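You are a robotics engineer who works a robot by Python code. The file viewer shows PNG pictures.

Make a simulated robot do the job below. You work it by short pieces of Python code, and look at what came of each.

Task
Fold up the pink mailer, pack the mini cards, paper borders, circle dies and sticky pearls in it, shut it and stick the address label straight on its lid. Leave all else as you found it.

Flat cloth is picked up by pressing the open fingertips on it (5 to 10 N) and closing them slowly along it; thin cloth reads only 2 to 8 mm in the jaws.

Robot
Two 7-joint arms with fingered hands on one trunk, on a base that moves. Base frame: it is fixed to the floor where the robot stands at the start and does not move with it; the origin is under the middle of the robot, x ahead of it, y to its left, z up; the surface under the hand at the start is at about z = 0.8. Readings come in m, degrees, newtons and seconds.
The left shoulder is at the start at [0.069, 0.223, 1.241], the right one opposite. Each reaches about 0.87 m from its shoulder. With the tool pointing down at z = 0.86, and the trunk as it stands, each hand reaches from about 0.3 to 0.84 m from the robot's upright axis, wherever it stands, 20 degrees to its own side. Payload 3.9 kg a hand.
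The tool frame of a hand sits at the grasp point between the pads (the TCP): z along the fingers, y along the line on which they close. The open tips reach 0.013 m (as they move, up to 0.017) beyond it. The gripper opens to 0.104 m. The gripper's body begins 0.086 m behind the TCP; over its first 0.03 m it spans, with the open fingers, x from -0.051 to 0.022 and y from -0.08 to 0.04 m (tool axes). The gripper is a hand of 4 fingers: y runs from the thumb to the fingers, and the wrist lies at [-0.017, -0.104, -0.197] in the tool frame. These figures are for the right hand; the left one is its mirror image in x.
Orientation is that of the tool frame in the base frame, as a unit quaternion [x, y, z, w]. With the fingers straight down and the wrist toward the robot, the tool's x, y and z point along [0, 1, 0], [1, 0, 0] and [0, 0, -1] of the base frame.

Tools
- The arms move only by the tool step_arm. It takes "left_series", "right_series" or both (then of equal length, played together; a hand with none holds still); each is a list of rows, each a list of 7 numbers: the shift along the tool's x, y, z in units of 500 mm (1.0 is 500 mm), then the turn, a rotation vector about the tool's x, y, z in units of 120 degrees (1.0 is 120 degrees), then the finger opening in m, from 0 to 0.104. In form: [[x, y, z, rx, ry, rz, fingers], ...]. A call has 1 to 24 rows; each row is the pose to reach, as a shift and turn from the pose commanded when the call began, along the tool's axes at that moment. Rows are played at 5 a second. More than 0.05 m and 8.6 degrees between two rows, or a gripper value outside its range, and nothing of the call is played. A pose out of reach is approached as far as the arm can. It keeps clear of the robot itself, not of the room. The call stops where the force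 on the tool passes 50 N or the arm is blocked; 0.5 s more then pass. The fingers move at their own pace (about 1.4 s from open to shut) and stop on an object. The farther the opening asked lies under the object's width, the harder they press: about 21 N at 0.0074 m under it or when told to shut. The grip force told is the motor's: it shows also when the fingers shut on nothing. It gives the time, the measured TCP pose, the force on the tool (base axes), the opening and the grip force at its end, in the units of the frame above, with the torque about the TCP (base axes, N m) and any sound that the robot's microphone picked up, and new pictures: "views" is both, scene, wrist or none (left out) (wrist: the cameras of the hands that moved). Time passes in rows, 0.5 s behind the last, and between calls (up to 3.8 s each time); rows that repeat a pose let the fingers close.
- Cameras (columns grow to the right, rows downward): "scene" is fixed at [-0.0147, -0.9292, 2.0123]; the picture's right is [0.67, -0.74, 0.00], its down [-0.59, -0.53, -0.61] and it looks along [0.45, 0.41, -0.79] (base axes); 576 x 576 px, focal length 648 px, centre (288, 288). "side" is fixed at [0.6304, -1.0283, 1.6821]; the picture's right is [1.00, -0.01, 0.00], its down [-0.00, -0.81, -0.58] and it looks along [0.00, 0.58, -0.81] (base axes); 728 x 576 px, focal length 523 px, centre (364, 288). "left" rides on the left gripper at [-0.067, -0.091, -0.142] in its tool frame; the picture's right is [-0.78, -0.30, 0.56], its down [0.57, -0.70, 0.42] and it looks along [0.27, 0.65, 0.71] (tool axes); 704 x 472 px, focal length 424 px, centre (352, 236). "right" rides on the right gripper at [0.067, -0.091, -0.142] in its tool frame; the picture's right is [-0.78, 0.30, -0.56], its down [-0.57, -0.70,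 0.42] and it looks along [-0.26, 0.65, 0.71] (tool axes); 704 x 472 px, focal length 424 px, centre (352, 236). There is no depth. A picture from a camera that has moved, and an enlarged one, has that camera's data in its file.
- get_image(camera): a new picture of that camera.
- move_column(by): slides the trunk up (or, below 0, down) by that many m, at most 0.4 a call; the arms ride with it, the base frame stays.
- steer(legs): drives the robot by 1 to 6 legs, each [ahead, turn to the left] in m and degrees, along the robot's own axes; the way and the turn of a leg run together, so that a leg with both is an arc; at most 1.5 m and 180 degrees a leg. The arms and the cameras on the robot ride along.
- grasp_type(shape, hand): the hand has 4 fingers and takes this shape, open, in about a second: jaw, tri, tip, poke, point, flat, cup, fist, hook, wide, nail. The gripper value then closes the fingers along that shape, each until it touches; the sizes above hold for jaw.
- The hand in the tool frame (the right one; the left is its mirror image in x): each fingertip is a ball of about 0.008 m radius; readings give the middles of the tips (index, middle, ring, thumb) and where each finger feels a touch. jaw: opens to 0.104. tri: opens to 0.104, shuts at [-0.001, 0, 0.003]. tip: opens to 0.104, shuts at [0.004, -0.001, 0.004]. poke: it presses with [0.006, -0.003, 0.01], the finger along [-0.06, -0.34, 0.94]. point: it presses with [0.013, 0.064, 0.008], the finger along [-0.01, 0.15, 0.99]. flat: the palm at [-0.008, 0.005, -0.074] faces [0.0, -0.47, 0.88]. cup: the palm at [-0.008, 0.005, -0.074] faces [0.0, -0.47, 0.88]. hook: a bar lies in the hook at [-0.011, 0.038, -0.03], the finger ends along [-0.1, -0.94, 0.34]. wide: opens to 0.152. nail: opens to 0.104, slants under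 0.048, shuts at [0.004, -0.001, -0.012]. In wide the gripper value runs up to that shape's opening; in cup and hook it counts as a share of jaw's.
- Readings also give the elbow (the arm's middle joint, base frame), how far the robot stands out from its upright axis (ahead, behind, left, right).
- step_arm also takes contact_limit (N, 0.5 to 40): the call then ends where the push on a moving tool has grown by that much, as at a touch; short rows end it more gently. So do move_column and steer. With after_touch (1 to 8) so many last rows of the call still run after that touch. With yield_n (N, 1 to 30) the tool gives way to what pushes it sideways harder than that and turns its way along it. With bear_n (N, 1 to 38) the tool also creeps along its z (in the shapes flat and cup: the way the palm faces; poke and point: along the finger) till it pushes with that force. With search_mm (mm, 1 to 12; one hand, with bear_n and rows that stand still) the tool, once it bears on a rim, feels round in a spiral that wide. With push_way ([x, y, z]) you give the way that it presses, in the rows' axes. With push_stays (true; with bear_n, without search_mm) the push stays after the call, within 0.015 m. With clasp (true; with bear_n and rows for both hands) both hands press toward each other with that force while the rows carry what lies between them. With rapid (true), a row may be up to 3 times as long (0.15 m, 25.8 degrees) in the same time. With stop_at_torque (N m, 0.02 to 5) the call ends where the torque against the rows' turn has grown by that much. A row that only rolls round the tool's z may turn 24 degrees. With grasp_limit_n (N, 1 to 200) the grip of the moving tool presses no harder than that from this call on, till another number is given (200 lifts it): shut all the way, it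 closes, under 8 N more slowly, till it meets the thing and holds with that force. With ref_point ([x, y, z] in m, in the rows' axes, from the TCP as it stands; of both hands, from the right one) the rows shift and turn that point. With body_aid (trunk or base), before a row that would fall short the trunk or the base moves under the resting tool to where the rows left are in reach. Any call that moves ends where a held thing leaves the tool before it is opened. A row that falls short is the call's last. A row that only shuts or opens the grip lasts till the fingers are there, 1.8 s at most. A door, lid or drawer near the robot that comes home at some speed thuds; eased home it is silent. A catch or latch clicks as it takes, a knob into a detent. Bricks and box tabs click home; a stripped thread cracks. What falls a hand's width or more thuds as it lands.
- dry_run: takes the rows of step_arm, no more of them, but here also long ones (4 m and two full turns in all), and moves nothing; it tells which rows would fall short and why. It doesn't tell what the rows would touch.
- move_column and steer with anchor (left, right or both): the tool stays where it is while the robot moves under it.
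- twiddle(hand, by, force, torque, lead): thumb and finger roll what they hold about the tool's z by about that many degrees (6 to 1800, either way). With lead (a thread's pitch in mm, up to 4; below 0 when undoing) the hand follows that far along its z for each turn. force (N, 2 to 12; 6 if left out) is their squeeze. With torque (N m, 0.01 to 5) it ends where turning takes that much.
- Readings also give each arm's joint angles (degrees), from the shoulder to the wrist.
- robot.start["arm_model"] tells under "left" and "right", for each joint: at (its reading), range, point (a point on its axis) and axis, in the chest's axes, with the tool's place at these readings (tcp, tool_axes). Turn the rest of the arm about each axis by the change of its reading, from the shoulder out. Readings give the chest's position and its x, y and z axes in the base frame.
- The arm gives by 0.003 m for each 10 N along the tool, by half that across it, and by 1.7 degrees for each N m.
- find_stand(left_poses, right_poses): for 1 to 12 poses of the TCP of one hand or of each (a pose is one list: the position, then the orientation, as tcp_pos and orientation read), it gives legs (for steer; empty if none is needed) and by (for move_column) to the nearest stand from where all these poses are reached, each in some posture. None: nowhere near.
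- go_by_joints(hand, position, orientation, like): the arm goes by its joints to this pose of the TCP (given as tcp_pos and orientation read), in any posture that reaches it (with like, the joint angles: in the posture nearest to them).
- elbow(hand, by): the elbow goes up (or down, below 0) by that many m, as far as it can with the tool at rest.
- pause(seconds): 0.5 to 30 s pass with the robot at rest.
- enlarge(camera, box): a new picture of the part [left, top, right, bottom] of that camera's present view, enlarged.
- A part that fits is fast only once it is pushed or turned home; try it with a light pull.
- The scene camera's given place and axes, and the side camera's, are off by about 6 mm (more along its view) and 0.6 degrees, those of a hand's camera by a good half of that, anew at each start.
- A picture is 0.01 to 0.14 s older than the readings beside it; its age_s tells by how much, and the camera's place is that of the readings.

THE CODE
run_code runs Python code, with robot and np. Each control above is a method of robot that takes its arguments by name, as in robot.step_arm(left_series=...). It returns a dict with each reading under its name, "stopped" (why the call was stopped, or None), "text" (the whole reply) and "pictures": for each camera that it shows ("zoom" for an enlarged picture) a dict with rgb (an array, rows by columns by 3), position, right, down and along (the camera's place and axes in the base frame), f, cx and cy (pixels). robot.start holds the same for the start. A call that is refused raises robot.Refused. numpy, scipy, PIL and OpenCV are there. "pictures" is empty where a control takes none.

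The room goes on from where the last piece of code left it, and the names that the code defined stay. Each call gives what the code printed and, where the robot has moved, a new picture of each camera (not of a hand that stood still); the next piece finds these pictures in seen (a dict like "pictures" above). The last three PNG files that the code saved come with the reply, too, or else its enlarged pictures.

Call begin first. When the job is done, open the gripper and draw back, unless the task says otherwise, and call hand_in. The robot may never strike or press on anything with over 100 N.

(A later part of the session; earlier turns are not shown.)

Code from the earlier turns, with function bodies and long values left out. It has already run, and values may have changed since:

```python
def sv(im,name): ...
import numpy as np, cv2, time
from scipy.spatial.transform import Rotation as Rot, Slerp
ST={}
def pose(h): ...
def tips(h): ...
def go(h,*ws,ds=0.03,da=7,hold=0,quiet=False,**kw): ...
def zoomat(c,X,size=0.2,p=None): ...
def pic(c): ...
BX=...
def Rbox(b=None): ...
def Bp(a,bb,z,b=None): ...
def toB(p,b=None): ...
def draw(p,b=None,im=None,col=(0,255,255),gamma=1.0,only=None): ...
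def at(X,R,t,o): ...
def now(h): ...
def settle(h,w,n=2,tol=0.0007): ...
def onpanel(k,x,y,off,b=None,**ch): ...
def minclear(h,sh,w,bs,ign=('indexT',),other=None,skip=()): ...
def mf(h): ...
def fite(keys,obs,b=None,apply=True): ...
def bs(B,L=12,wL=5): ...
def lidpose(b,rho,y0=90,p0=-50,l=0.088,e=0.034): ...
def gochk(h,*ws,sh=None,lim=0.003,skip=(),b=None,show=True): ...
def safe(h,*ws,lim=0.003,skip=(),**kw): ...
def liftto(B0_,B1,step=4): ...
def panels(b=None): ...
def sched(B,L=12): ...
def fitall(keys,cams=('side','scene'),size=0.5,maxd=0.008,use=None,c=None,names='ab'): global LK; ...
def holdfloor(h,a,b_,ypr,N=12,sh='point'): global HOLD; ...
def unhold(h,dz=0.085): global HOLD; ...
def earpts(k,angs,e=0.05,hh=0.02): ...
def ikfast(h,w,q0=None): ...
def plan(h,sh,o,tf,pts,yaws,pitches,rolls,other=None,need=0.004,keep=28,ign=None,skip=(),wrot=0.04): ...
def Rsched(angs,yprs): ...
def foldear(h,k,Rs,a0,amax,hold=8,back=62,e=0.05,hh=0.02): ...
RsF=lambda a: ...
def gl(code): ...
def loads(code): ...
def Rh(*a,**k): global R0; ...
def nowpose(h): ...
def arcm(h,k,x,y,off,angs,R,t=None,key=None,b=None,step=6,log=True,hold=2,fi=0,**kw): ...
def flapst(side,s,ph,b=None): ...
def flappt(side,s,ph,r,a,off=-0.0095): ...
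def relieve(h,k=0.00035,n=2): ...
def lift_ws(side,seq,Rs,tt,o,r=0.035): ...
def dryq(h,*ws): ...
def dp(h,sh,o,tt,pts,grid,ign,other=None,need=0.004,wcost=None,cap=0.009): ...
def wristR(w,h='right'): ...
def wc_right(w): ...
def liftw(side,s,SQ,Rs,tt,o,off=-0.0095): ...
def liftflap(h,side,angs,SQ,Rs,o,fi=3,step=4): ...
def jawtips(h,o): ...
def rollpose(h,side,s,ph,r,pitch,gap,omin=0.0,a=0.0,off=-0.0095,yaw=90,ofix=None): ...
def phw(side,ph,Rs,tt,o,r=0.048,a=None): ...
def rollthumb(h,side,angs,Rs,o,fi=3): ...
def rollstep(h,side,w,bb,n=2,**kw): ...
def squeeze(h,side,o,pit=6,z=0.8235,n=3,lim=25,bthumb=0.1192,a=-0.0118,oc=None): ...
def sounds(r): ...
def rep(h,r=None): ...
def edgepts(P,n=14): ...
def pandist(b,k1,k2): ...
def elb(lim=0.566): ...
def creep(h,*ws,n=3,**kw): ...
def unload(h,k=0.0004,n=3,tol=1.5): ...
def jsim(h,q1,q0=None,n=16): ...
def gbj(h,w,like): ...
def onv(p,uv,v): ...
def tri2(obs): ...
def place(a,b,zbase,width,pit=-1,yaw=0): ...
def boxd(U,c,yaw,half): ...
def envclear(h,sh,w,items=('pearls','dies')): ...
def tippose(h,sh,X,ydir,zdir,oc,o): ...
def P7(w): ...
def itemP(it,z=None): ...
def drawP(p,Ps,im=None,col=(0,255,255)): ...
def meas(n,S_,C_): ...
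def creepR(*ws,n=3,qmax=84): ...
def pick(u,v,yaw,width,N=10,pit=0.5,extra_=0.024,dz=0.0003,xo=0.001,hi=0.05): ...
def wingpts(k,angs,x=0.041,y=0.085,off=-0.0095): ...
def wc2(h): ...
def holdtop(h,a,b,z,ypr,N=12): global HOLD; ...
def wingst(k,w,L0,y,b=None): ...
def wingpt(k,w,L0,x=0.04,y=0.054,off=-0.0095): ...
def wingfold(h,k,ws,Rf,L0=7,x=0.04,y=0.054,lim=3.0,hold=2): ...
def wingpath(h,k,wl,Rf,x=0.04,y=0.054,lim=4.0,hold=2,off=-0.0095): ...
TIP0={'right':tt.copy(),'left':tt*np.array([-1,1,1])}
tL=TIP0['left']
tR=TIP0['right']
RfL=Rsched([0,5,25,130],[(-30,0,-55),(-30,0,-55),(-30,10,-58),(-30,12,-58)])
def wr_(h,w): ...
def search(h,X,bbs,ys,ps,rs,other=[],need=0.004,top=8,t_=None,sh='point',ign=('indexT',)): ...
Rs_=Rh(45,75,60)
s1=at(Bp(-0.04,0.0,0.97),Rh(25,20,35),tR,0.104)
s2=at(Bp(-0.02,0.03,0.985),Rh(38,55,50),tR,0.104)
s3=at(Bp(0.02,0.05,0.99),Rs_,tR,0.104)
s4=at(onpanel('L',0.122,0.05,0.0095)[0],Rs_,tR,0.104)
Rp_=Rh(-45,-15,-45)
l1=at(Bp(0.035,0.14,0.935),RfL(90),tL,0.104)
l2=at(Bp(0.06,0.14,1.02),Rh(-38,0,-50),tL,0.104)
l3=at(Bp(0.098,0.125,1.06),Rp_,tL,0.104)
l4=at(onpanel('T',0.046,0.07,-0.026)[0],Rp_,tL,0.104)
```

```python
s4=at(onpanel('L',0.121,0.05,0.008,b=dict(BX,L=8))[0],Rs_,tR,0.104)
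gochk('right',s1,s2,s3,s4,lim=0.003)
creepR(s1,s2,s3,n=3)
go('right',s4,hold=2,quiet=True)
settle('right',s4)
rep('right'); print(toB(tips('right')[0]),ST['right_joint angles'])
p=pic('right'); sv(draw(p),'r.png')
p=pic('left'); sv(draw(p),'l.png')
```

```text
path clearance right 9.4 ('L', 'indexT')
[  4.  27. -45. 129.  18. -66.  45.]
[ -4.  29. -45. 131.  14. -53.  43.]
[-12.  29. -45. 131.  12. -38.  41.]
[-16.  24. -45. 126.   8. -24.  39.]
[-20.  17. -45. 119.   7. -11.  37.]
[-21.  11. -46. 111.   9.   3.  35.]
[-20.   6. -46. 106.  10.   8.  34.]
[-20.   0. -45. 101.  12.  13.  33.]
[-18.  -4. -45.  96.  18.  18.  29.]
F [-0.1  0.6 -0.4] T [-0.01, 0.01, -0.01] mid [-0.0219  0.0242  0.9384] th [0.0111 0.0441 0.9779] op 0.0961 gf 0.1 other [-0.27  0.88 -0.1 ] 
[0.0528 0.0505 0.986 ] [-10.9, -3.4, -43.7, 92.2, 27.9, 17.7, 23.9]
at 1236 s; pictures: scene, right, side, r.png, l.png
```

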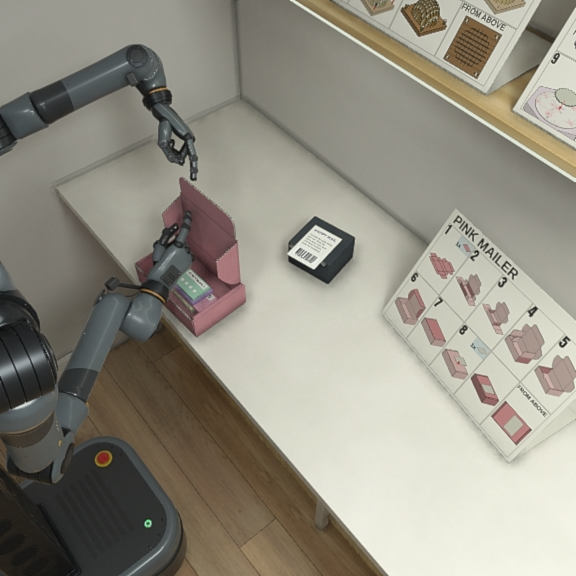

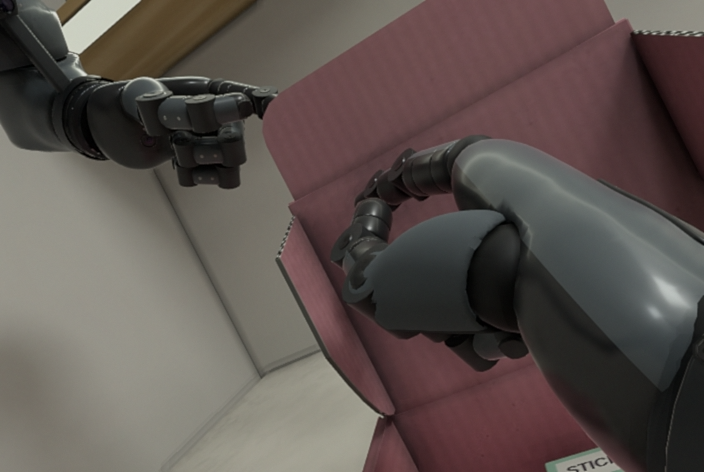

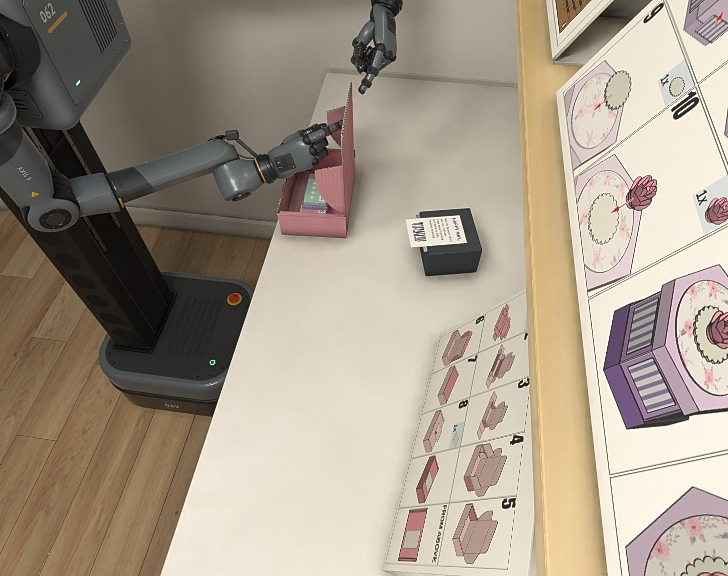

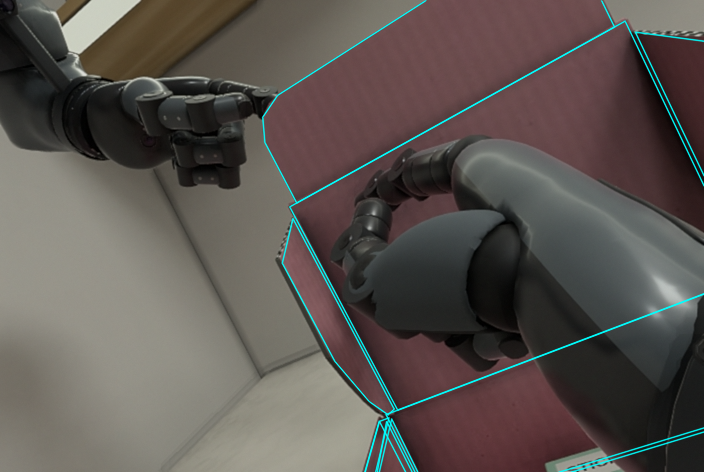

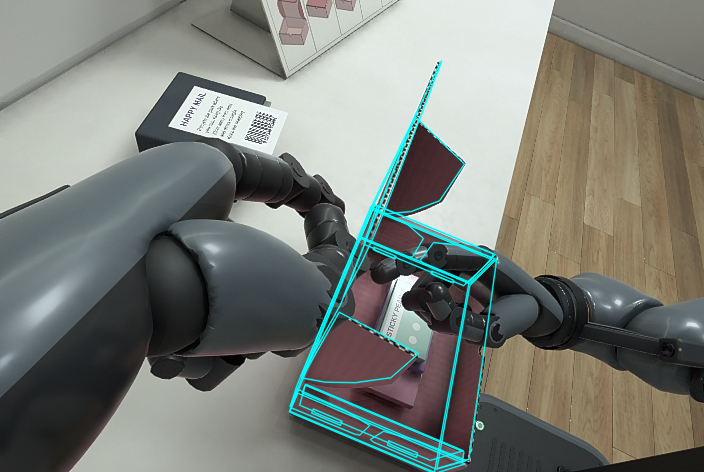

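```python
def tuckpath(h,lt,Rf,r=0.046,b=0.07,off=-0.008,lim=5.5,hold=2,limo=7):
    oh='left' if h=='right' else 'right'
    for it in lt:
        L,T_=it[:2]; rr=it[2] if len(it)>2 else r
        bb=dict(BX,L=L,T=T_)
        X=onpanel('T',rr,b,off,b=bb)[0]
        R=Rf(L+T_) if callable(Rf) else Rf
        go(h,at(X,R,TIP0[h],0.104),hold=hold,quiet=True,ds=0.008,da=4)
        F=np.array(ST.get(h+'_mean force',ST[h+'_contact_force'])); Fo=np.array(ST.get(oh+'_mean force',ST[oh+'_contact_force']))
        pn=panels(bb)['T']
        print(L,T_,'F',mf(h),'Fn %.2f Fr %.2f'%(F@pn['n'],F@pn['d']),'t',[i for i,x in enumerate(ST.get(h+'_touch') or []) if x],'other',mf(oh),[i for i,x in enumerate(ST.get(oh+'_touch') or []) if x],'tip',toB(tips(h)[0]),toB(tips(oh)[0]),sounds(ST) if False else '')
        if np.linalg.norm(F)>lim or np.linalg.norm(Fo)>limo: print('GUARD'); return False
    return True
tuckpath('left',[(3.5,0),(6.5,0),(7.5,10),(8,20),(8,32),(8,45)],Rp_)
b2=dict(BX,L=8,T=45)
ps=zoomat('side',Bp(0.02,0.0,0.93),0.36); sv(draw(ps,b2),'s.png')
p=pic('left'); sv(draw(p,b2),'l.png')
```

```text
3.5 0 F [-0.04 -0.08 -0.14] Fn 0.05 Fr -0.14 t [] other [0.3  0.   0.27] [] tip [0.0778 0.0708 1.0511] [0.0529 0.0505 0.986 ] 
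6.5 0 F [0.92 0.01 0.  ] Fn -0.92 Fr -0.08 t [0] other [-1.3  -0.57  0.41] [0] tip [0.0655 0.0682 1.053 ] [0.0509 0.0512 0.9863] 
7.5 10 F [ 2.23 -0.48 -0.11] Fn -2.11 Fr -0.72 t [0] other [-1.97  0.28 -0.54] [0] tip [0.0527 0.0711 1.052 ] [0.0504 0.0523 0.9849] 
8 20 F [ 2.83 -0.3   1.08] Fn -3.02 Fr -0.30 t [0] other [-3.83  0.6  -1.5 ] [0] tip [0.046  0.0704 1.0505] [0.0521 0.051  0.9838] 
8 32 F [ 3.91 -0.72  1.09] Fn -3.74 Fr -1.58 t [0] other [-5.08  1.05 -1.3 ] [0] tip [0.0377 0.0711 1.0471] [0.0505 0.051  0.9843] 
8 45 F [ 4.07 -0.45  2.17] Fn -4.23 Fr -1.83 t [0] other [-4.77  1.34 -2.06] [0] tip [0.0245 0.0717 1.0431] [0.0512 0.0518 0.9828]
at 1244 s; pictures: scene, left, side, s.png, l.png
```

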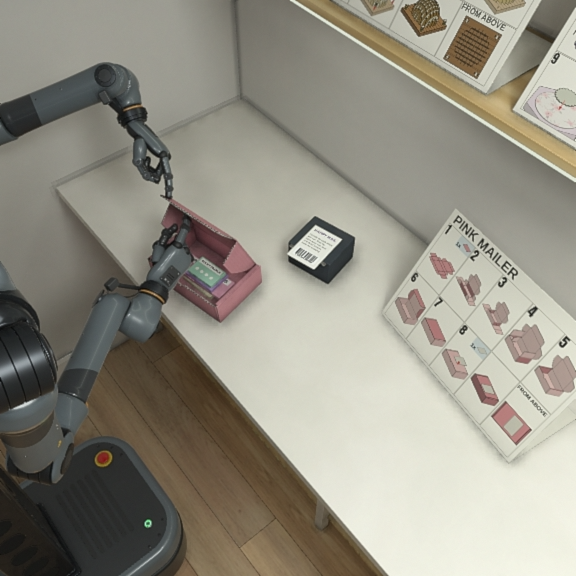

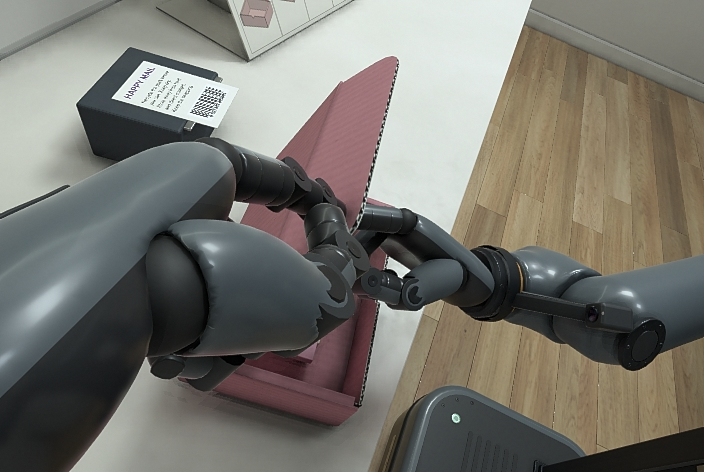

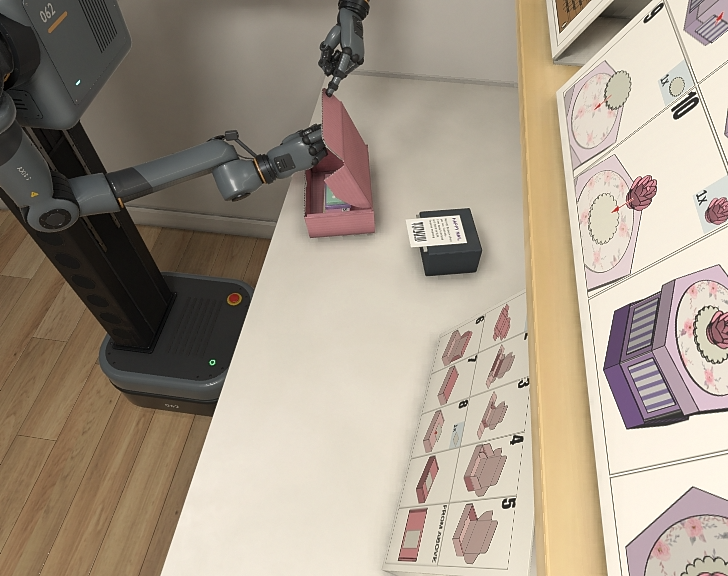

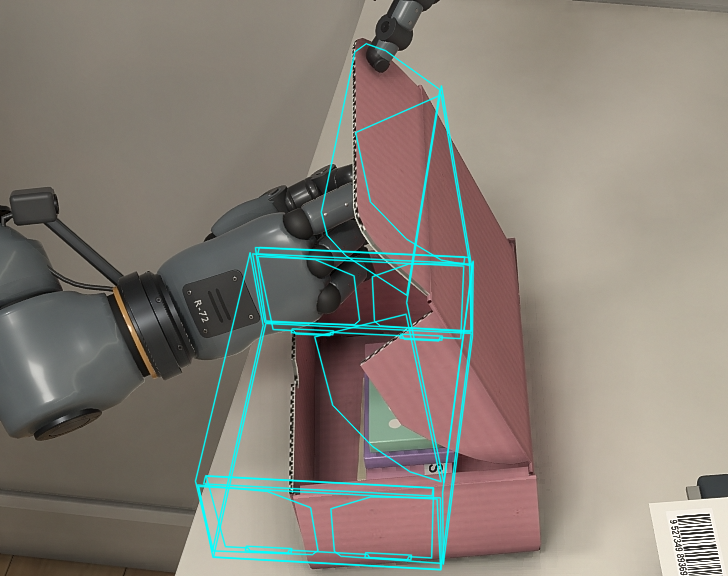

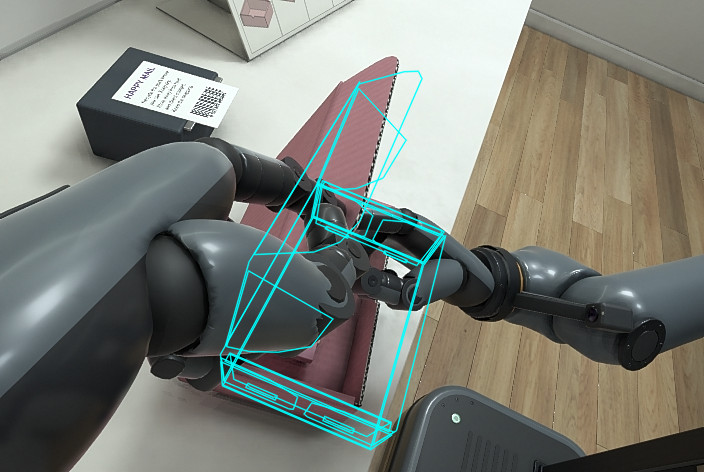

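```python
ps=zoomat('side',Bp(0.06,0.0,0.92),0.34); sv(ps['rgb'],'s.png')
pc=zoomat('scene',Bp(0.04,0.0,0.92),0.34); sv(pc['rgb'],'c.png')
pr=pic('right'); sv(pr['rgb'],'r.png')
P=panels()
for k in ['F','B','sR','sL']: print(k,[toB(q).round(3).tolist() for q in P[k]['P']])
print(list(P.keys()))
```

```text
F [[-0.073, -0.105, 0.802], [-0.075, -0.105, 0.866], [-0.075, 0.105, 0.866], [-0.073, 0.105, 0.802]]
B [[0.073, -0.105, 0.802], [0.075, -0.105, 0.867], [0.075, 0.105, 0.867], [0.073, 0.105, 0.802]]
sR [[-0.072, -0.11, 0.802], [-0.072, -0.11, 0.866], [0.072, -0.11, 0.866], [0.072, -0.11, 0.802]]
sL [[-0.072, 0.11, 0.802], [-0.072, 0.11, 0.866], [0.072, 0.11, 0.866], [0.072, 0.11, 0.802]]
['floor', 'F', 'eFL', 'eFR', 'B', 'eBL', 'eBR', 'L', 'wL', 'wR', 'T', 'sL', 'tL', 'iL', 'slotL0', 'slotL1', 'sR', 'tR', 'iR', 'slotR0', 'slotR1']
at 1244 s; pictures: s.png, c.png, r.png
```

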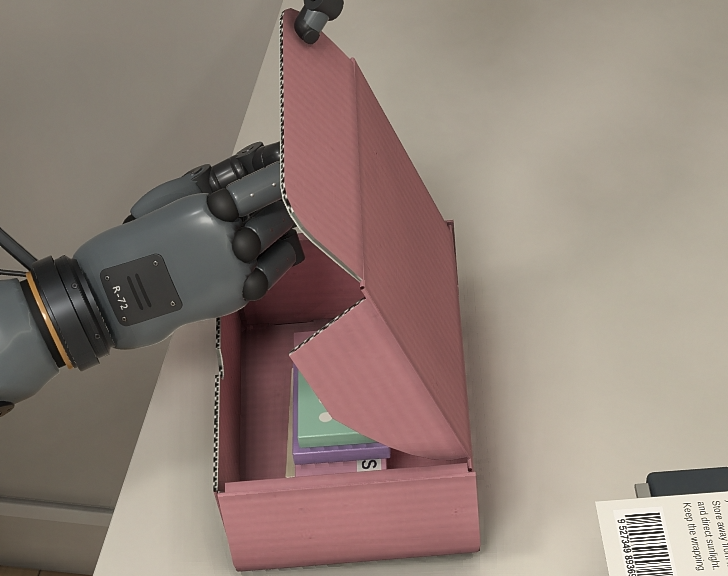

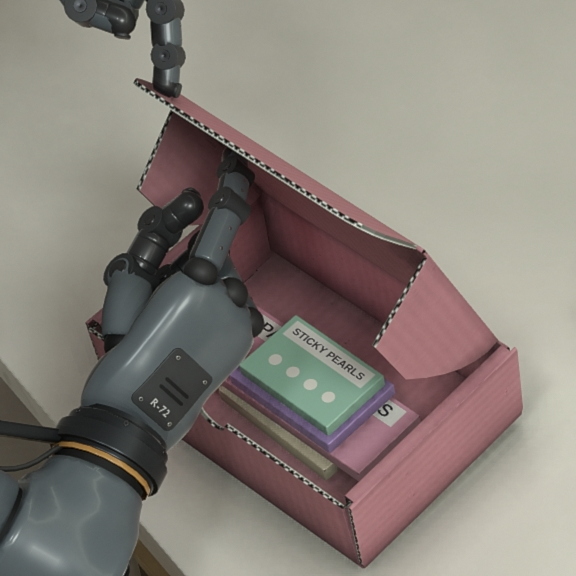

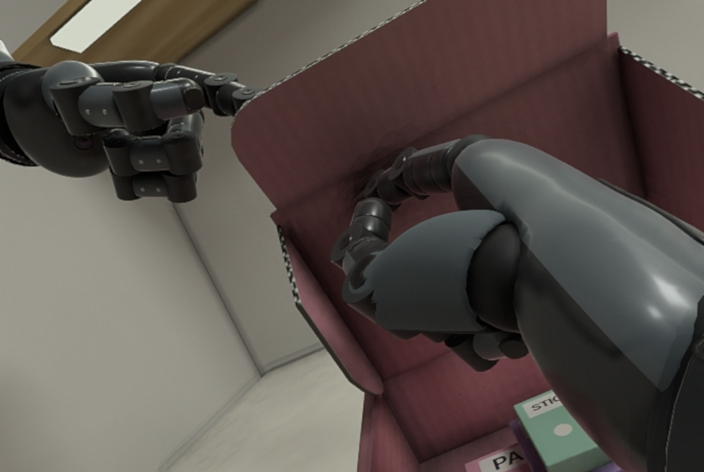

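```python
obs=[(ps,'sR',0,(235,570)),(ps,'sR',3,(480,551)),(ps,'L',1,(363,286)),(ps,'L',2,(354,60)),(ps,'wR',4,(290,356)),(ps,'T',3,(283,190)),(ps,'T',(3,4),(281,60)),
     (pc,'sR',0,(362,567)),(pc,'sR',3,(523,411)),(pc,'L',1,(423,251)),(pc,'wR',4,(375,345)),(pc,'T',(3,4),(250,160)),(pc,'wL',4,(138,189)),
     (pr,'L',2,(272,212)),(pr,'L',1,(614,35)),(pr,'T',(3,4),(350,42))]
b3=fite(['u','v','yaw','L','T'],obs,b=dict(BX,u=BX['u']+0.045,yaw=10,L=27,T=20),apply=False)
BX.update(b3)
a_=Rbox()[:,0]; b_=Rbox()[:,1]
sv(draw(ps),'s.png'); sv(draw(pc),'c.png'); sv(draw(pr),'r.png')
P=panels()
for h,k in (('left','T'),('right','L')):
    d=tips(h)[0]-P[k]['o']; print(h,k,d@P[k]['d'],d@P[k]['w'],d@P[k]['n'],mf(h))
```

```text
{'u': 0.5813, 'v': -0.0596, 'yaw': 12.6012, 'L': 24.6562, 'T': 17.3072} res mm [-3.5 -0.  -4.5  2.3  5.2  3.5 -0.1  3.   3.6  1.   4.   2.1 -1.6 -1.9  3.1 -5.7  6.8  1.7  0.6 -0.4  1.6  0.7 -0.1  5.4  1.1  9.2 -1.4 11.2  7.5]
left T 0.05268036498540925 0.06813356335149613 -0.01084698024516768 [ 3.95 -1.07  2.17]
right L 0.12825885438075088 0.04442339635232042 0.007645550999900651 [-4.51  2.06 -2.06]
at 1244 s; pictures: s.png, c.png, r.png
```

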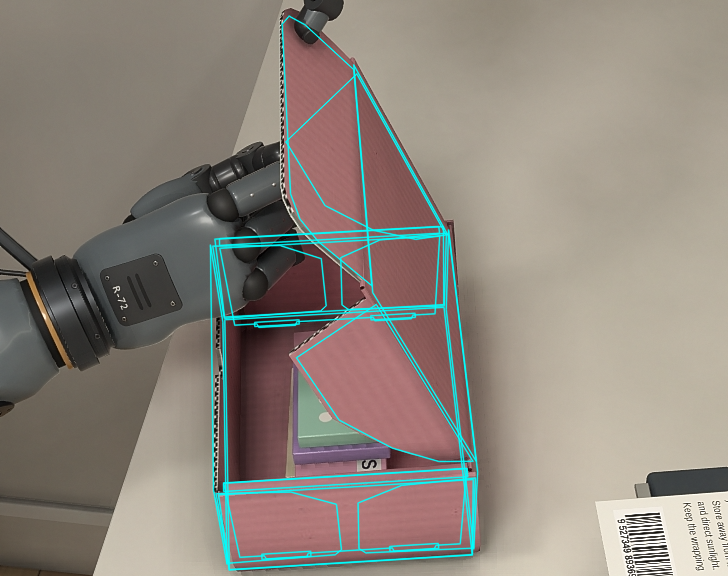

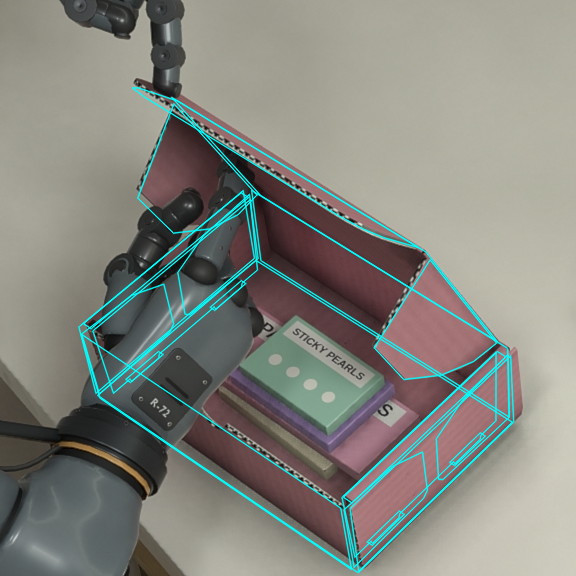

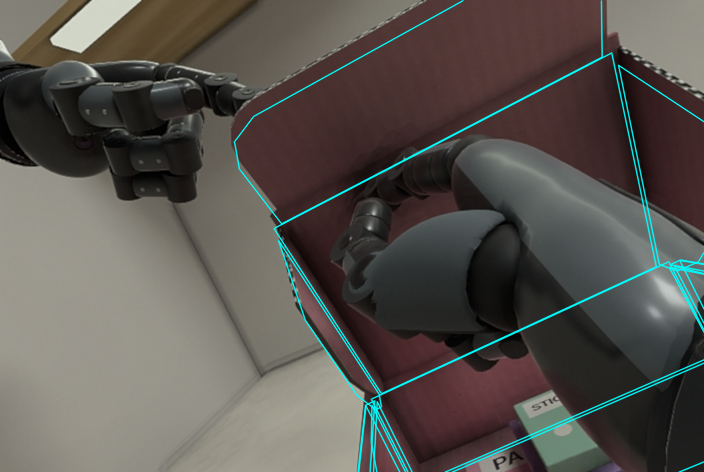

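```python
obs2=obs+[(ps,'sR',2,(477,471)),(pc,'sR',2,(516,349)),(ps,'sL',2,(454,221)),(pc,'sR',1,(348,505))]
b3=fite(['u','v','yaw','L','T','z','rx','ry'],obs2,apply=False)
sv(draw(ps,b3),'s.png'); sv(draw(pc,b3),'c.png'); sv(draw(pr,b3),'r.png')
P=panels(b3); print([q[2].round(4) for q in P['floor']['P']])
for h,k in (('left','T'),('right','L')):
    d=tips(h)[0]-P[k]['o']; print(h,k,d@P[k]['d'],d@P[k]['w'],d@P[k]['n'],mf(h))
```

```text
{'u': 0.5883, 'v': -0.0601, 'yaw': 11.1738, 'L': 24.1023, 'T': 15.7084, 'z': 0.8066, 'rx': 0.1272, 'ry': -2.9012} res mm [ 0.5 -1.2 -0.2 -1.   0.6  0.4  0.2 -1.7  1.  -1.5 -0.9 -1.6  0.3  0.8 -0.3 -0.7  0.8  0.4 -0.  -1.1  0.6 -0.3  1.9  1.1  0.4  1.6  1.1 -0.   1.  -1.1  1.5
 -0.1  0.1 -0.4 -1.7  1.8  0.8]
[np.float64(0.8027), np.float64(0.81), np.float64(0.8105), np.float64(0.8032)]
left T 0.04726636076068588 0.07029426993158286 -0.007179033393564157 [ 3.95 -1.07  2.17]
right L 0.12209312698127758 0.047035964181188786 0.010304254882735883 [-4.51  2.06 -2.06]
at 1244 s; pictures: s.png, c.png, r.png
```

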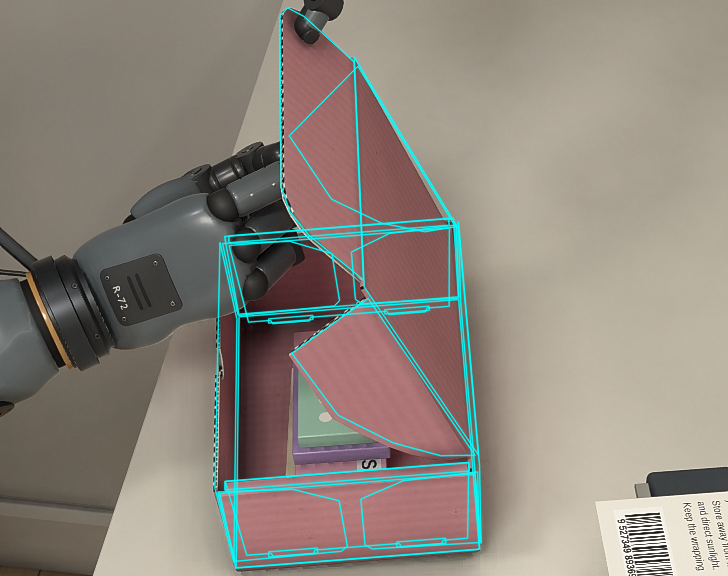

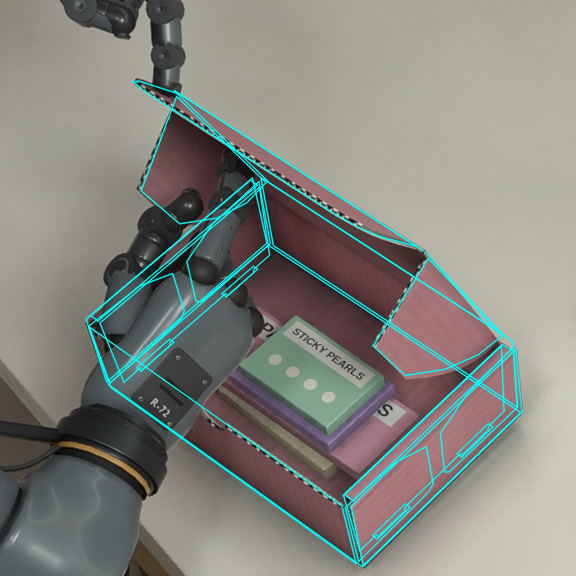

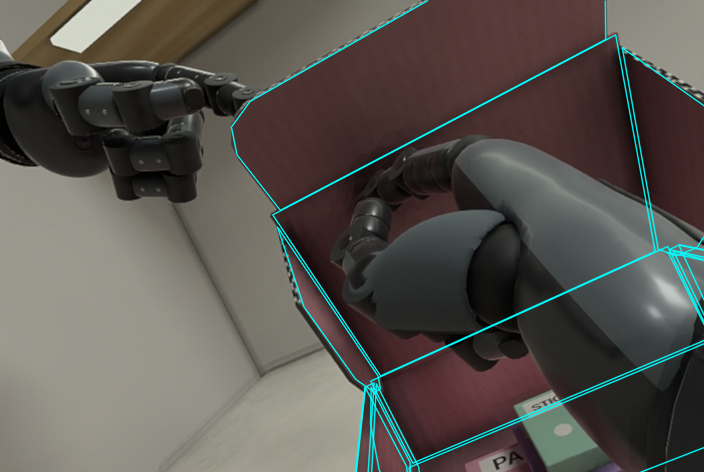

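```python
Bt=dict(b3)
Bf=dict(b3,z=0.8012,rx=0.0,ry=0.0)
BX.update(Bf); a_=Rbox()[:,0]; b_=Rbox()[:,1]
Rnow=pose('left')[1]; Rp_=Rh(-37,-15,-45)
from scipy.spatial.transform import Slerp
sl=Slerp([0,1],Rot.from_matrix([Rnow,Rp_]))
steps=[(0.1,dict(Bt,z=0.8045,ry=-1.8,L=24,T=14)),(0.2,dict(Bf,L=24,T=12)),(0.35,dict(Bf,L=22,T=8)),(0.5,dict(Bf,L=19,T=5)),(0.65,dict(Bf,L=15,T=4)),(0.8,dict(Bf,L=11,T=3)),(1.0,dict(Bf,L=6,T=2))]
W=[at(onpanel('T',0.047,0.07,-0.008,b=bb)[0],sl(s).as_matrix(),tL,0.104) for s,bb in steps]
print(toB(tips('left')[0]))
for w,(s,bb) in zip(W,steps): print(toB(w[0]+w[1]@tL),wr_('left',w),minclear('left','point',w,[bb],('indexT',),[now('right')]))
print(dryq('left',*W))
for w in W:
    go('left',w,hold=2,quiet=True,ds=0.006,da=3)
    print(mf('left'),mf('right'),ST.get('left_touch'),sounds(ST) if 0 else '')
elb()
```

```text
[-0.0144  0.0698  1.0431]
[-0.0075  0.0695  1.0424] [0.5999 0.2218 1.1851] (0.008856936627424159, 'T', 'index3')
[0.0015 0.07   1.0397] [0.6029 0.2248 1.1826] (0.008721340903224666, 'T', 'index3')
[0.0107 0.07   1.0433] [0.6033 0.2274 1.1862] (0.008453289195327795, 'T', 'index3')
[0.0224 0.07   1.0469] [0.6062 0.2302 1.1899] (0.00812554080111387, 'T', 'index3')
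[0.0359 0.07   1.0501] [0.6107 0.2329 1.1932] (0.007787602261279954, 'T', 'index3')
[0.0496 0.07   1.0523] [0.6155 0.2354 1.1956] (0.007414231293817915, 'T', 'index3')
[0.0666 0.07   1.0537] [0.6207 0.2379 1.1971] (0.0069058288623470385, 'T', 'index3')
(True, 'dry left every row is in reach')
[ 2.91 -0.73  2.39] [-2.61  0.72 -2.22] [[-0.0128, 0.0596, 0.006], None, None, None] 
[0.93 0.14 0.94] [ 0.03  0.24 -0.18] [[-0.0131, 0.0611, 0.0071], None, None, None] 
[ 0.44 -0.34  0.3 ] [ 0.19  0.05 -0.31] [[-0.0151, 0.0611, 0.0051], None, None, None] 
[0.04 0.03 0.25] [-0.34 -0.09 -0.36] None 
[ 0.18 -0.08  0.2 ] [-0.08  0.7  -0.14] None 
[-0.16 -0.04 -0.11] [ 0.04 -0.21 -0.41] None 
[-0.26 -0.12 -0.18] [0.25 0.13 0.2 ] None 
   elbow [0.279 0.302 1.146] 0.515 [ 31.  54. -16.  94. 104. -83.  10.]
at 1252 s; pictures: scene, right, left, side
```

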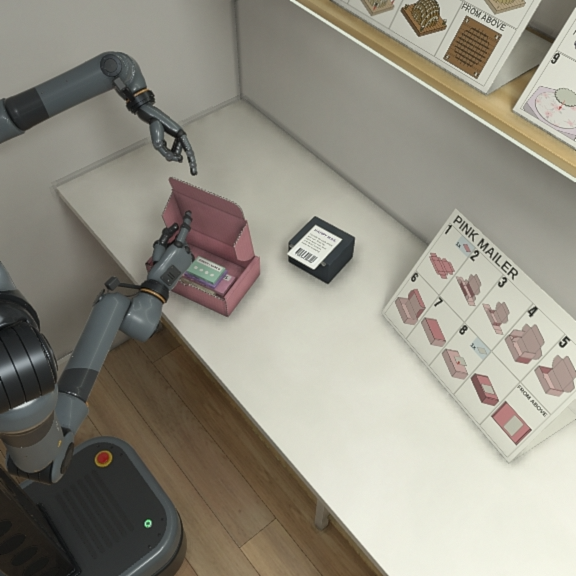

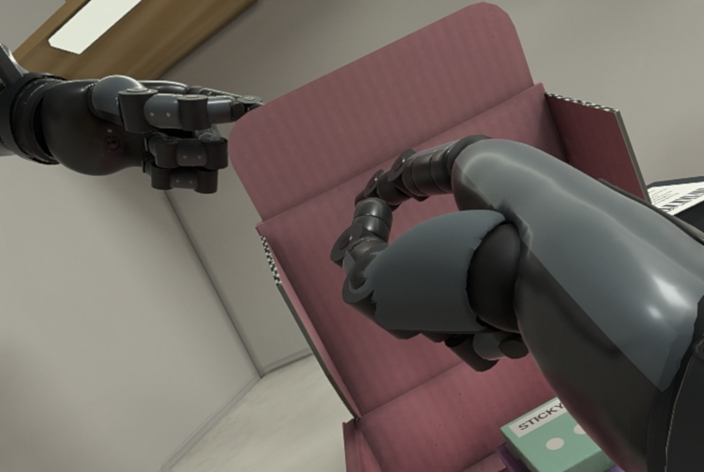

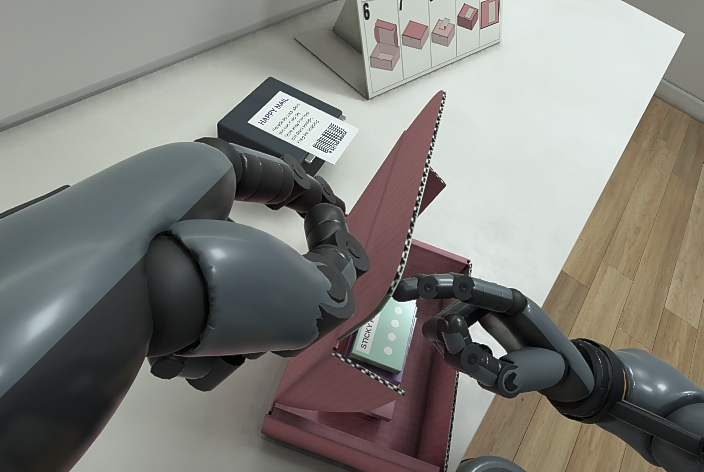

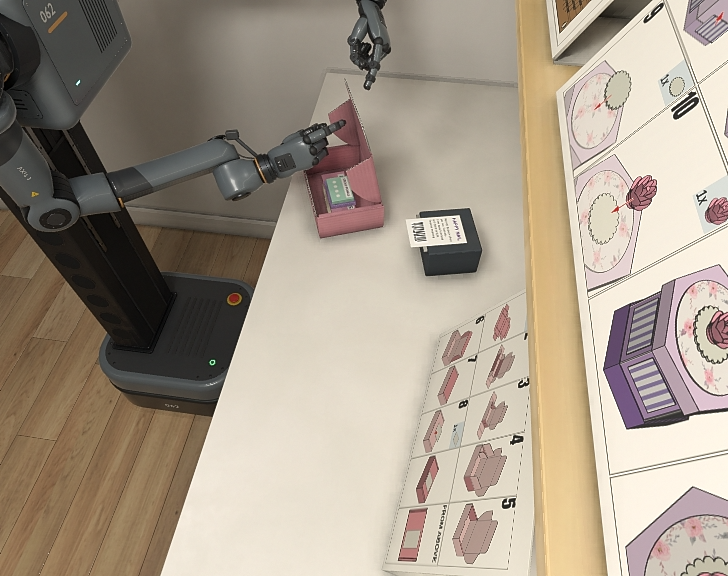

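```python
ps=zoomat('side',Bp(0.03,0.0,0.92),0.34); sv(ps['rgb'],'s.png')
pc=zoomat('scene',Bp(0.02,0.0,0.92),0.34); sv(pc['rgb'],'c.png')
pr=pic('right'); pl=pic('left')
```

```text
at 1252 s; pictures: s.png, c.png
```

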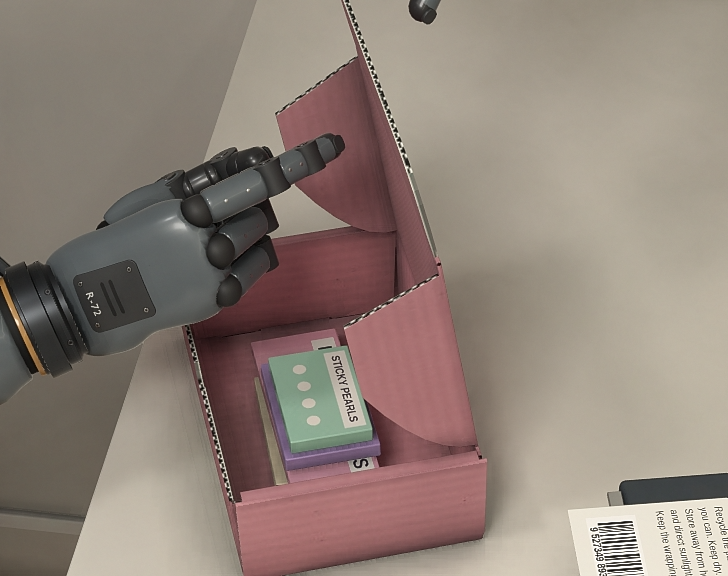

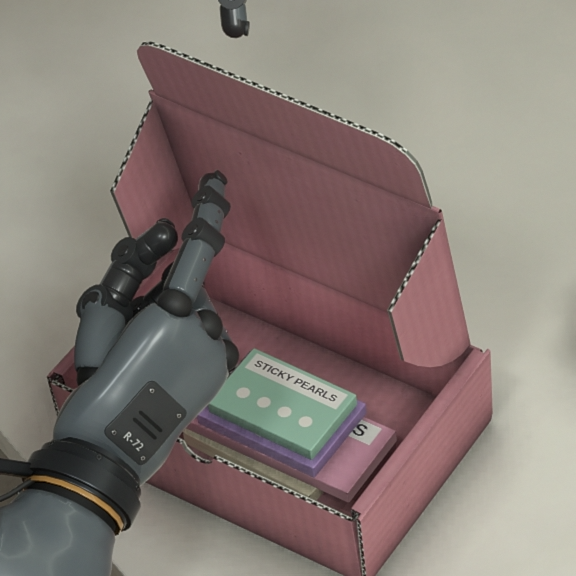

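```python
obs=[(ps,'sR',3,(484,537)),(ps,'sR',2,(487,459)),(ps,'sR',1,(236,504)),(ps,'L',1,(439,264)),(ps,'wR',4,(345,328)),(ps,'wL',4,(276,114)),(ps,'T',(3,4),(380,95)),
     (pc,'sR',3,(492,417)),(pc,'sR',2,(489,351)),(pc,'sR',1,(360,517)),(pc,'L',1,(439,210)),(pc,'L',2,(151,92)),(pc,'wR',4,(388,310)),(pc,'wL',4,(112,191)),(pc,'T',(3,4),(270,88)),
     (pr,'L',2,(257,227)),(pr,'L',1,(542,85)),(pl,'wL',4,(404,393))]
b3=fite(['u','v','yaw','L','T','wL','wR'],obs,b=dict(BX,yaw=18,L=12,T=3),apply=False)
BX.update(b3); a_=Rbox()[:,0]; b_=Rbox()[:,1]
sv(draw(ps),'s.png'); sv(draw(pr),'r.png'); sv(draw(pl),'l.png')
print(toB(tips('left')[0]),toB(tips('right')[0]))
```

```text
{'u': 0.5887, 'v': -0.0512, 'yaw': 21.5289, 'L': 12.9947, 'T': 2.6217, 'wL': 94.2464, 'wR': 95.6964} res mm [-0.1 -0.2 -0.3  1.   1.1  0.2  0.6 -0.7 -0.1 -0.2  0.7  0.7 -1.3 -0.2  0.8 -0.2  0.  -0.1  1.1 -0.   0.1 -0.4 -1.1 -0.3  0.9 -0.1  0.8  1.4  1.4  1.  -0.3
  1.2  0.1  0.7]
[0.0735 0.0492 1.0536] [0.015  0.0351 0.9855]
at 1252 s; pictures: s.png, r.png, l.png
```

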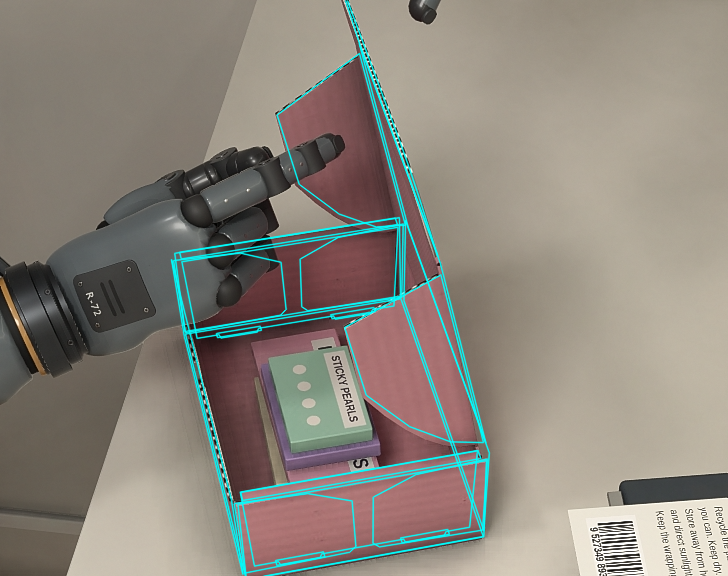

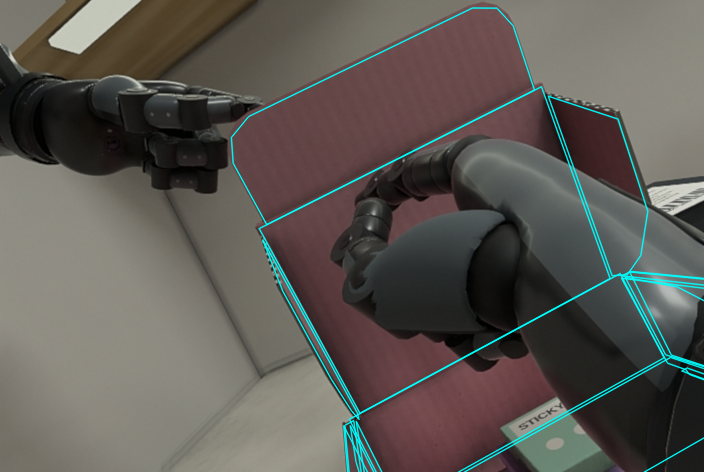

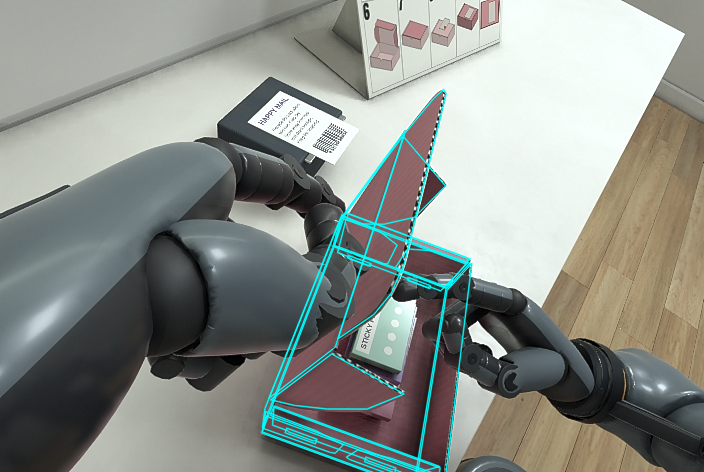

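```python
wh=at(Bp(-0.011,-0.005,0.851),Rh(5,-10,20),tR,0.104)
for ypr in [(15,-10,20),(5,-10,20),(0,-10,15),(0,-5,10),(-5,-10,15)]:
    w=at(Bp(-0.013,-0.002,0.851),Rh(*ypr),tR,0.104); print(ypr,minclear('right','point',w,[BX],('indexT',),[]),wr_('right',w),wc2('right')(w))
bbs=[dict(BX,L=L,T=0) for L in (13,0,-15,-28)]
print('pull')
search('left',[onpanel('T',0.04,0.07,0.0095,b=bb)[0] for bb in bbs],bbs,(-45,-30,-15,0,15),(-15,0,15,30,45),(-15,-30,-45,-60,-75),other=[('right','point',wh)],top=6)
print('support')
search('right',onpanel('L',0.122,0.05,0.0095,b=dict(BX,L=-10))[0],[dict(BX,L=-10,T=0),dict(BX,L=-10,T=90)],(-15,0,15,30,45),(30,45,60,75),(45,60,75,90),top=6)
print('pusher')
bbs=[dict(BX,L=-10,T=t) for t in (0,35,70,100)]
res=search('left',[onpanel('T',0.048,0.062,-0.0095,b=bb)[0] for bb in bbs],bbs,(-15,-30,-45,-60),(-45,-30,-15,0),(-15,-30,-45,-60,-75),top=10)
```

```text
(15, -10, 20) (0.01369020985304133, 'F', 'middle2') [ 0.5339 -0.2202  1.0497] 0
(5, -10, 20) (0.007763793145616038, 'F', 'ring2') [ 0.5064 -0.2102  1.0497] 0
(0, -10, 15) (0.008772113196041584, 'F', 'middle2') [ 0.4869 -0.187   1.0581] 0
(0, -5, 10) (0.005780061284418648, 'F', 'middle2') [ 0.4617 -0.1748  1.0527] 0
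(-5, -10, 15) (0.007815120078998032, 'F', 'middle2') [ 0.4759 -0.1786  1.0581] 0
pull
   (0.0, 7.4, (-30, 45, -15), ('T', 'index2'), array([0.457 , 0.1428, 1.0386]), array([ 0.52, -0.51, -0.68]))
   (0.0, 6.5, (-30, 45, -30), ('T', 'index2'), array([0.4572, 0.1445, 1.0293]), array([ 0.44, -0.66, -0.61]))
   (0.0, 4.7, (-45, 45, -15), ('T', 'index2'), array([0.4842, 0.205 , 1.0386]), array([ 0.37, -0.63, -0.68]))
   (0.0, 4.1, (15, 15, -15), ('T', 'index2'), array([ 0.4955, -0.0023,  1.1605]), array([ 0.31, -0.17, -0.93]))
   (6.4, 5.1, (-15, 30, -45), ('T', 'index2'), array([0.4552, 0.1247, 1.0665]), array([ 0.32, -0.72, -0.61]))
   (10.5, 4.6, (0, 15, -60), ('T', 'index2'), array([0.4564, 0.1242, 1.074 ]), array([ 0.26, -0.84, -0.48]))
support
   (0.0, 11.0, (-15, 30, 90), ('L', 'index3'), array([ 0.4215, -0.0847,  0.9582]), array([ 0.71,  0.71, -0.  ]))
   (0.0, 11.0, (0, 45, 90), ('L', 'index3'), array([ 0.4215, -0.0847,  0.9582]), array([ 0.71,  0.71, -0.  ]))
   (0.0, 11.0, (15, 60, 90), ('L', 'index3'), array([ 0.4215, -0.0847,  0.9582]), array([ 0.71,  0.71, -0.  ]))
   (0.0, 11.0, (30, 75, 90), ('L', 'index3'), array([ 0.4215, -0.0847,  0.9582]), array([ 0.71,  0.71, -0.  ]))
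   (0.0, 10.8, (30, 75, 75), ('L', 'index3'), array([ 0.4306, -0.092 ,  0.9303]), array([ 0.71,  0.7 , -0.07]))
   (0.0, 10.7, (30, 75, 60), ('L', 'index3'), array([ 0.4451, -0.1035,  0.9064]), array([ 0.72,  0.68, -0.13]))
pusher
   (0.0, 7.2, (-30, -15, -60), ('T', 'index2'), array([0.5374, 0.2574, 1.1058]), array([-0.64, -0.6 , -0.48]))
   (0.0, 7.0, (-15, -30, -60), ('T', 'index2'), array([0.5419, 0.2545, 1.1163]), array([-0.68, -0.6 , -0.43]))
   (0.0, 6.9, (-30, -30, -30), ('T', 'index2'), array([0.5915, 0.1849, 1.2204]), array([-0.65, -0.12, -0.75]))
   (0.0, 6.8, (-45, 0, -60), ('T', 'index2'), array([0.5354, 0.2631, 1.0874]), array([-0.61, -0.61, -0.5 ]))
   (0.0, 6.5, (-15, -30, -45), ('T', 'index2'), array([0.5458, 0.2207, 1.1737]), array([-0.64, -0.46, -0.61]))
   (0.0, 5.6, (-15, -30, -30), ('T', 'index2'), array([0.5512, 0.1732, 1.2204]), array([-0.6 , -0.29, -0.75]))
   (0.0, 5.3, (-30, -15, -45), ('T', 'index2'), array([0.5329, 0.227 , 1.1589]), array([-0.57, -0.46, -0.68]))
   (0.0, 5.2, (-30, -30, -15), ('T', 'index2'), array([0.5829, 0.1273, 1.2531]), array([-0.55,  0.06, -0.84]))
   (0.0, 5.2, (-45, -30, -15), ('T', 'index2'), array([0.6102, 0.1324, 1.2531]), array([-0.51,  0.2 , -0.84]))
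   (0.0, 5.1, (-45, -15, -30), ('T', 'index2'), array([0.5704, 0.2018, 1.2022]), array([-0.52, -0.16, -0.84]))
at 1252 s; pictures: none, as the robot has not moved
```

```python
P=panels()
for k in ['tL','iL','sL']: print(k,[toB(q).round(4).tolist() for q in P[k]['P'][:4]])
Xh=Bp(-0.025,0.1055,0.8688+0.009)
print('lid push')
bbs=[dict(BX,L=L,T=0) for L in (13,0,-15,-28)]
search('right',[onpanel('L',0.122,0.045,0.0095,b=bb)[0] for bb in bbs],bbs,(-15,0,15,30,45),(30,45,60,75),(45,60,75,90),top=8)
wr0=at(onpanel('L',0.122,0.045,0.0095)[0],Rh(0,45,75),tR,0.104)
print('holder')
res=search('left',Xh,[BX],(-15,-30,-45,-60,-75),(-30,-15,0,15),(0,-15,-30,-45),other=[('right','point',wr0)],top=10,need=0.007)
print(Rot.from_matrix(Rh(15,60,75).T@pose('right')[1]).magnitude()*57.3)
```

```text
tL [[-0.069, 0.1085, 0.8676], [-0.069, 0.102, 0.8676], [0.069, 0.102, 0.8676], [0.069, 0.1085, 0.8676]]
iL [[-0.069, 0.1008, 0.8664], [-0.0655, 0.1008, 0.8029], [-0.051, 0.1008, 0.8029], [-0.05, 0.1008, 0.7999]]
sL [[-0.072, 0.1097, 0.8024], [-0.072, 0.1097, 0.8664], [0.072, 0.1097, 0.8664], [0.072, 0.1097, 0.8024]]
lid push
   (0.0, 10.9, (0, 45, 45), ('L', 'index3'), array([ 0.4632, -0.0905,  0.9702]), array([ 0.71,  0.5 , -0.5 ]))
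   (0.0, 10.7, (0, 45, 60), ('L', 'index3'), array([ 0.462 , -0.0876,  0.9613]), array([ 0.71,  0.61, -0.35]))
   (0.0, 10.2, (15, 60, 75), ('L', 'index3'), array([ 0.4631, -0.0836,  0.936 ]), array([ 0.71,  0.69, -0.13]))
   (0.0, 9.3, (15, 45, 75), ('L', 'index2'), array([ 0.4989, -0.138 ,  0.9534]), array([ 0.51,  0.84, -0.18]))
   (0.0, 9.1, (0, 30, 75), ('L', 'index2'), array([ 0.4964, -0.1368,  0.9705]), array([ 0.5 ,  0.84, -0.22]))
   (0.0, 9.0, (15, 45, 45), ('L', 'index2'), array([ 0.5039, -0.1448,  0.9702]), array([ 0.55,  0.67, -0.5 ]))
   (0.0, 9.0, (15, 45, 60), ('L', 'index2'), array([ 0.5021, -0.1423,  0.9613]), array([ 0.52,  0.77, -0.35]))
   (0.0, 9.0, (30, 60, 75), ('L', 'index2'), array([ 0.502 , -0.1382,  0.936 ]), array([ 0.51,  0.85, -0.13]))
holder
   (0.0, 12.2, (-45, -15, 0), ('tL', 'index3'), array([0.4364, 0.1102, 1.1109]), array([-0.18,  0.18, -0.97]))
   (0.0, 12.2, (-60, -15, 0), ('tL', 'index3'), array([0.4582, 0.1311, 1.1109]), array([-0.13,  0.22, -0.97]))
   (0.0, 12.2, (-75, -15, 0), ('tL', 'index3'), array([0.4847, 0.1456, 1.1109]), array([-0.07,  0.25, -0.97]))
   (0.0, 11.9, (-15, -30, -15), ('tL', 'index3'), array([0.4687, 0.1269, 1.1154]), array([-0.54, -0.09, -0.84]))
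   (0.0, 11.9, (-30, -30, -15), ('tL', 'index3'), array([0.4937, 0.1389, 1.1154]), array([-0.55,  0.06, -0.84]))
   (0.0, 11.8, (-15, -15, -15), ('tL', 'index3'), array([0.4056, 0.1142, 1.0951]), array([-0.31, -0.17, -0.93]))
   (0.0, 11.8, (-30, -15, -15), ('tL', 'index3'), array([0.4295, 0.143 , 1.0951]), array([-0.35, -0.09, -0.93]))
   (0.0, 11.8, (-30, 0, 0), ('tL', 'index3'), array([0.3648, 0.0926, 1.0741]), array([ 0.,  0., -1.]))
   (0.0, 11.8, (-45, -15, -15), ('tL', 'index3'), array([0.46  , 0.1646, 1.0951]), array([-0.36,  0.01, -0.93]))
   (0.0, 11.8, (-45, 0, 0), ('tL', 'index3'), array([0.3845, 0.1327, 1.0741]), array([ 0.,  0., -1.]))
15.882046806186164
at 1252 s; pictures: none, as the robot has not moved
```

```python
Rhl=Rh(-50,-12,-18)
l1=at(Bp(0.07,0.135,1.05),Rh(-48,-15,-35),tL,0.104)
l2=at(Bp(0.0,0.14,1.01),Rh(-50,-13,-25),tL,0.104)
l3=at(Bp(-0.035,0.112,0.955),Rhl,tL,0.104)
print(dryq('left',l1,l2,l3))
for w in (l1,l2,l3): print(wr_('left',w),minclear('left','point',w,[BX],(),[now('right')]))
gochk('left',l1,l2,l3,lim=0.005)
creep('left',l1,l2,l3,n=2)
holdtop('left',-0.035,0.1055,0.8688,(-50,-12,-18),9)
rep('left'); elb()
pl=pic('left'); sv(draw(pl),'l.png')
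```

```text
(True, 'dry left every row is in reach')
[0.575  0.2919 1.2235] (0.046148335173464304, 'T', 'indexT')
[0.4913 0.2455 1.2048] (0.0491118193513904, 'wL', 'indexT')
[0.4535 0.1862 1.1615] (0.02384381355224577, 'wL', 'index2')
path clearance left 23.8 ('wL', 'index2')
   elbow [0.25  0.322 1.157] 0.535 [ 26.  59. -12.  98. 104. -84.   8.]
   elbow [0.23  0.339 1.17 ] 0.55 [ 21.  64.  -9. 102. 103. -85.   5.]
   elbow [0.19  0.353 1.174] 0.564 [ 12.  68.  -6. 113. 101. -78.   7.]
   elbow [0.161 0.362 1.18 ] 0.573 [  2.  71.  -3. 123.  95. -73.   8.]
Traceback (most recent call last):
  File "code224", line 8, in <module>
    creep('left',l1,l2,l3,n=2)
    ~~~~~^^^^^^^^^^^^^^^^^^^^^
  File "code145", line 7, in creep
    for x in interp(prev,w,n): go(h,x,quiet=True,**kw); elb()
                                                        ~~~^^
  File "code145", line 3, in elb
    if ST['stands out'][2]>lim: raise Stop('elbow near wall')
                                ^^^^^^^^^^^^^^^^^^^^^^^^^^^^^
Stop: elbow near wall
at 1255 s; pictures: scene, left, side
```

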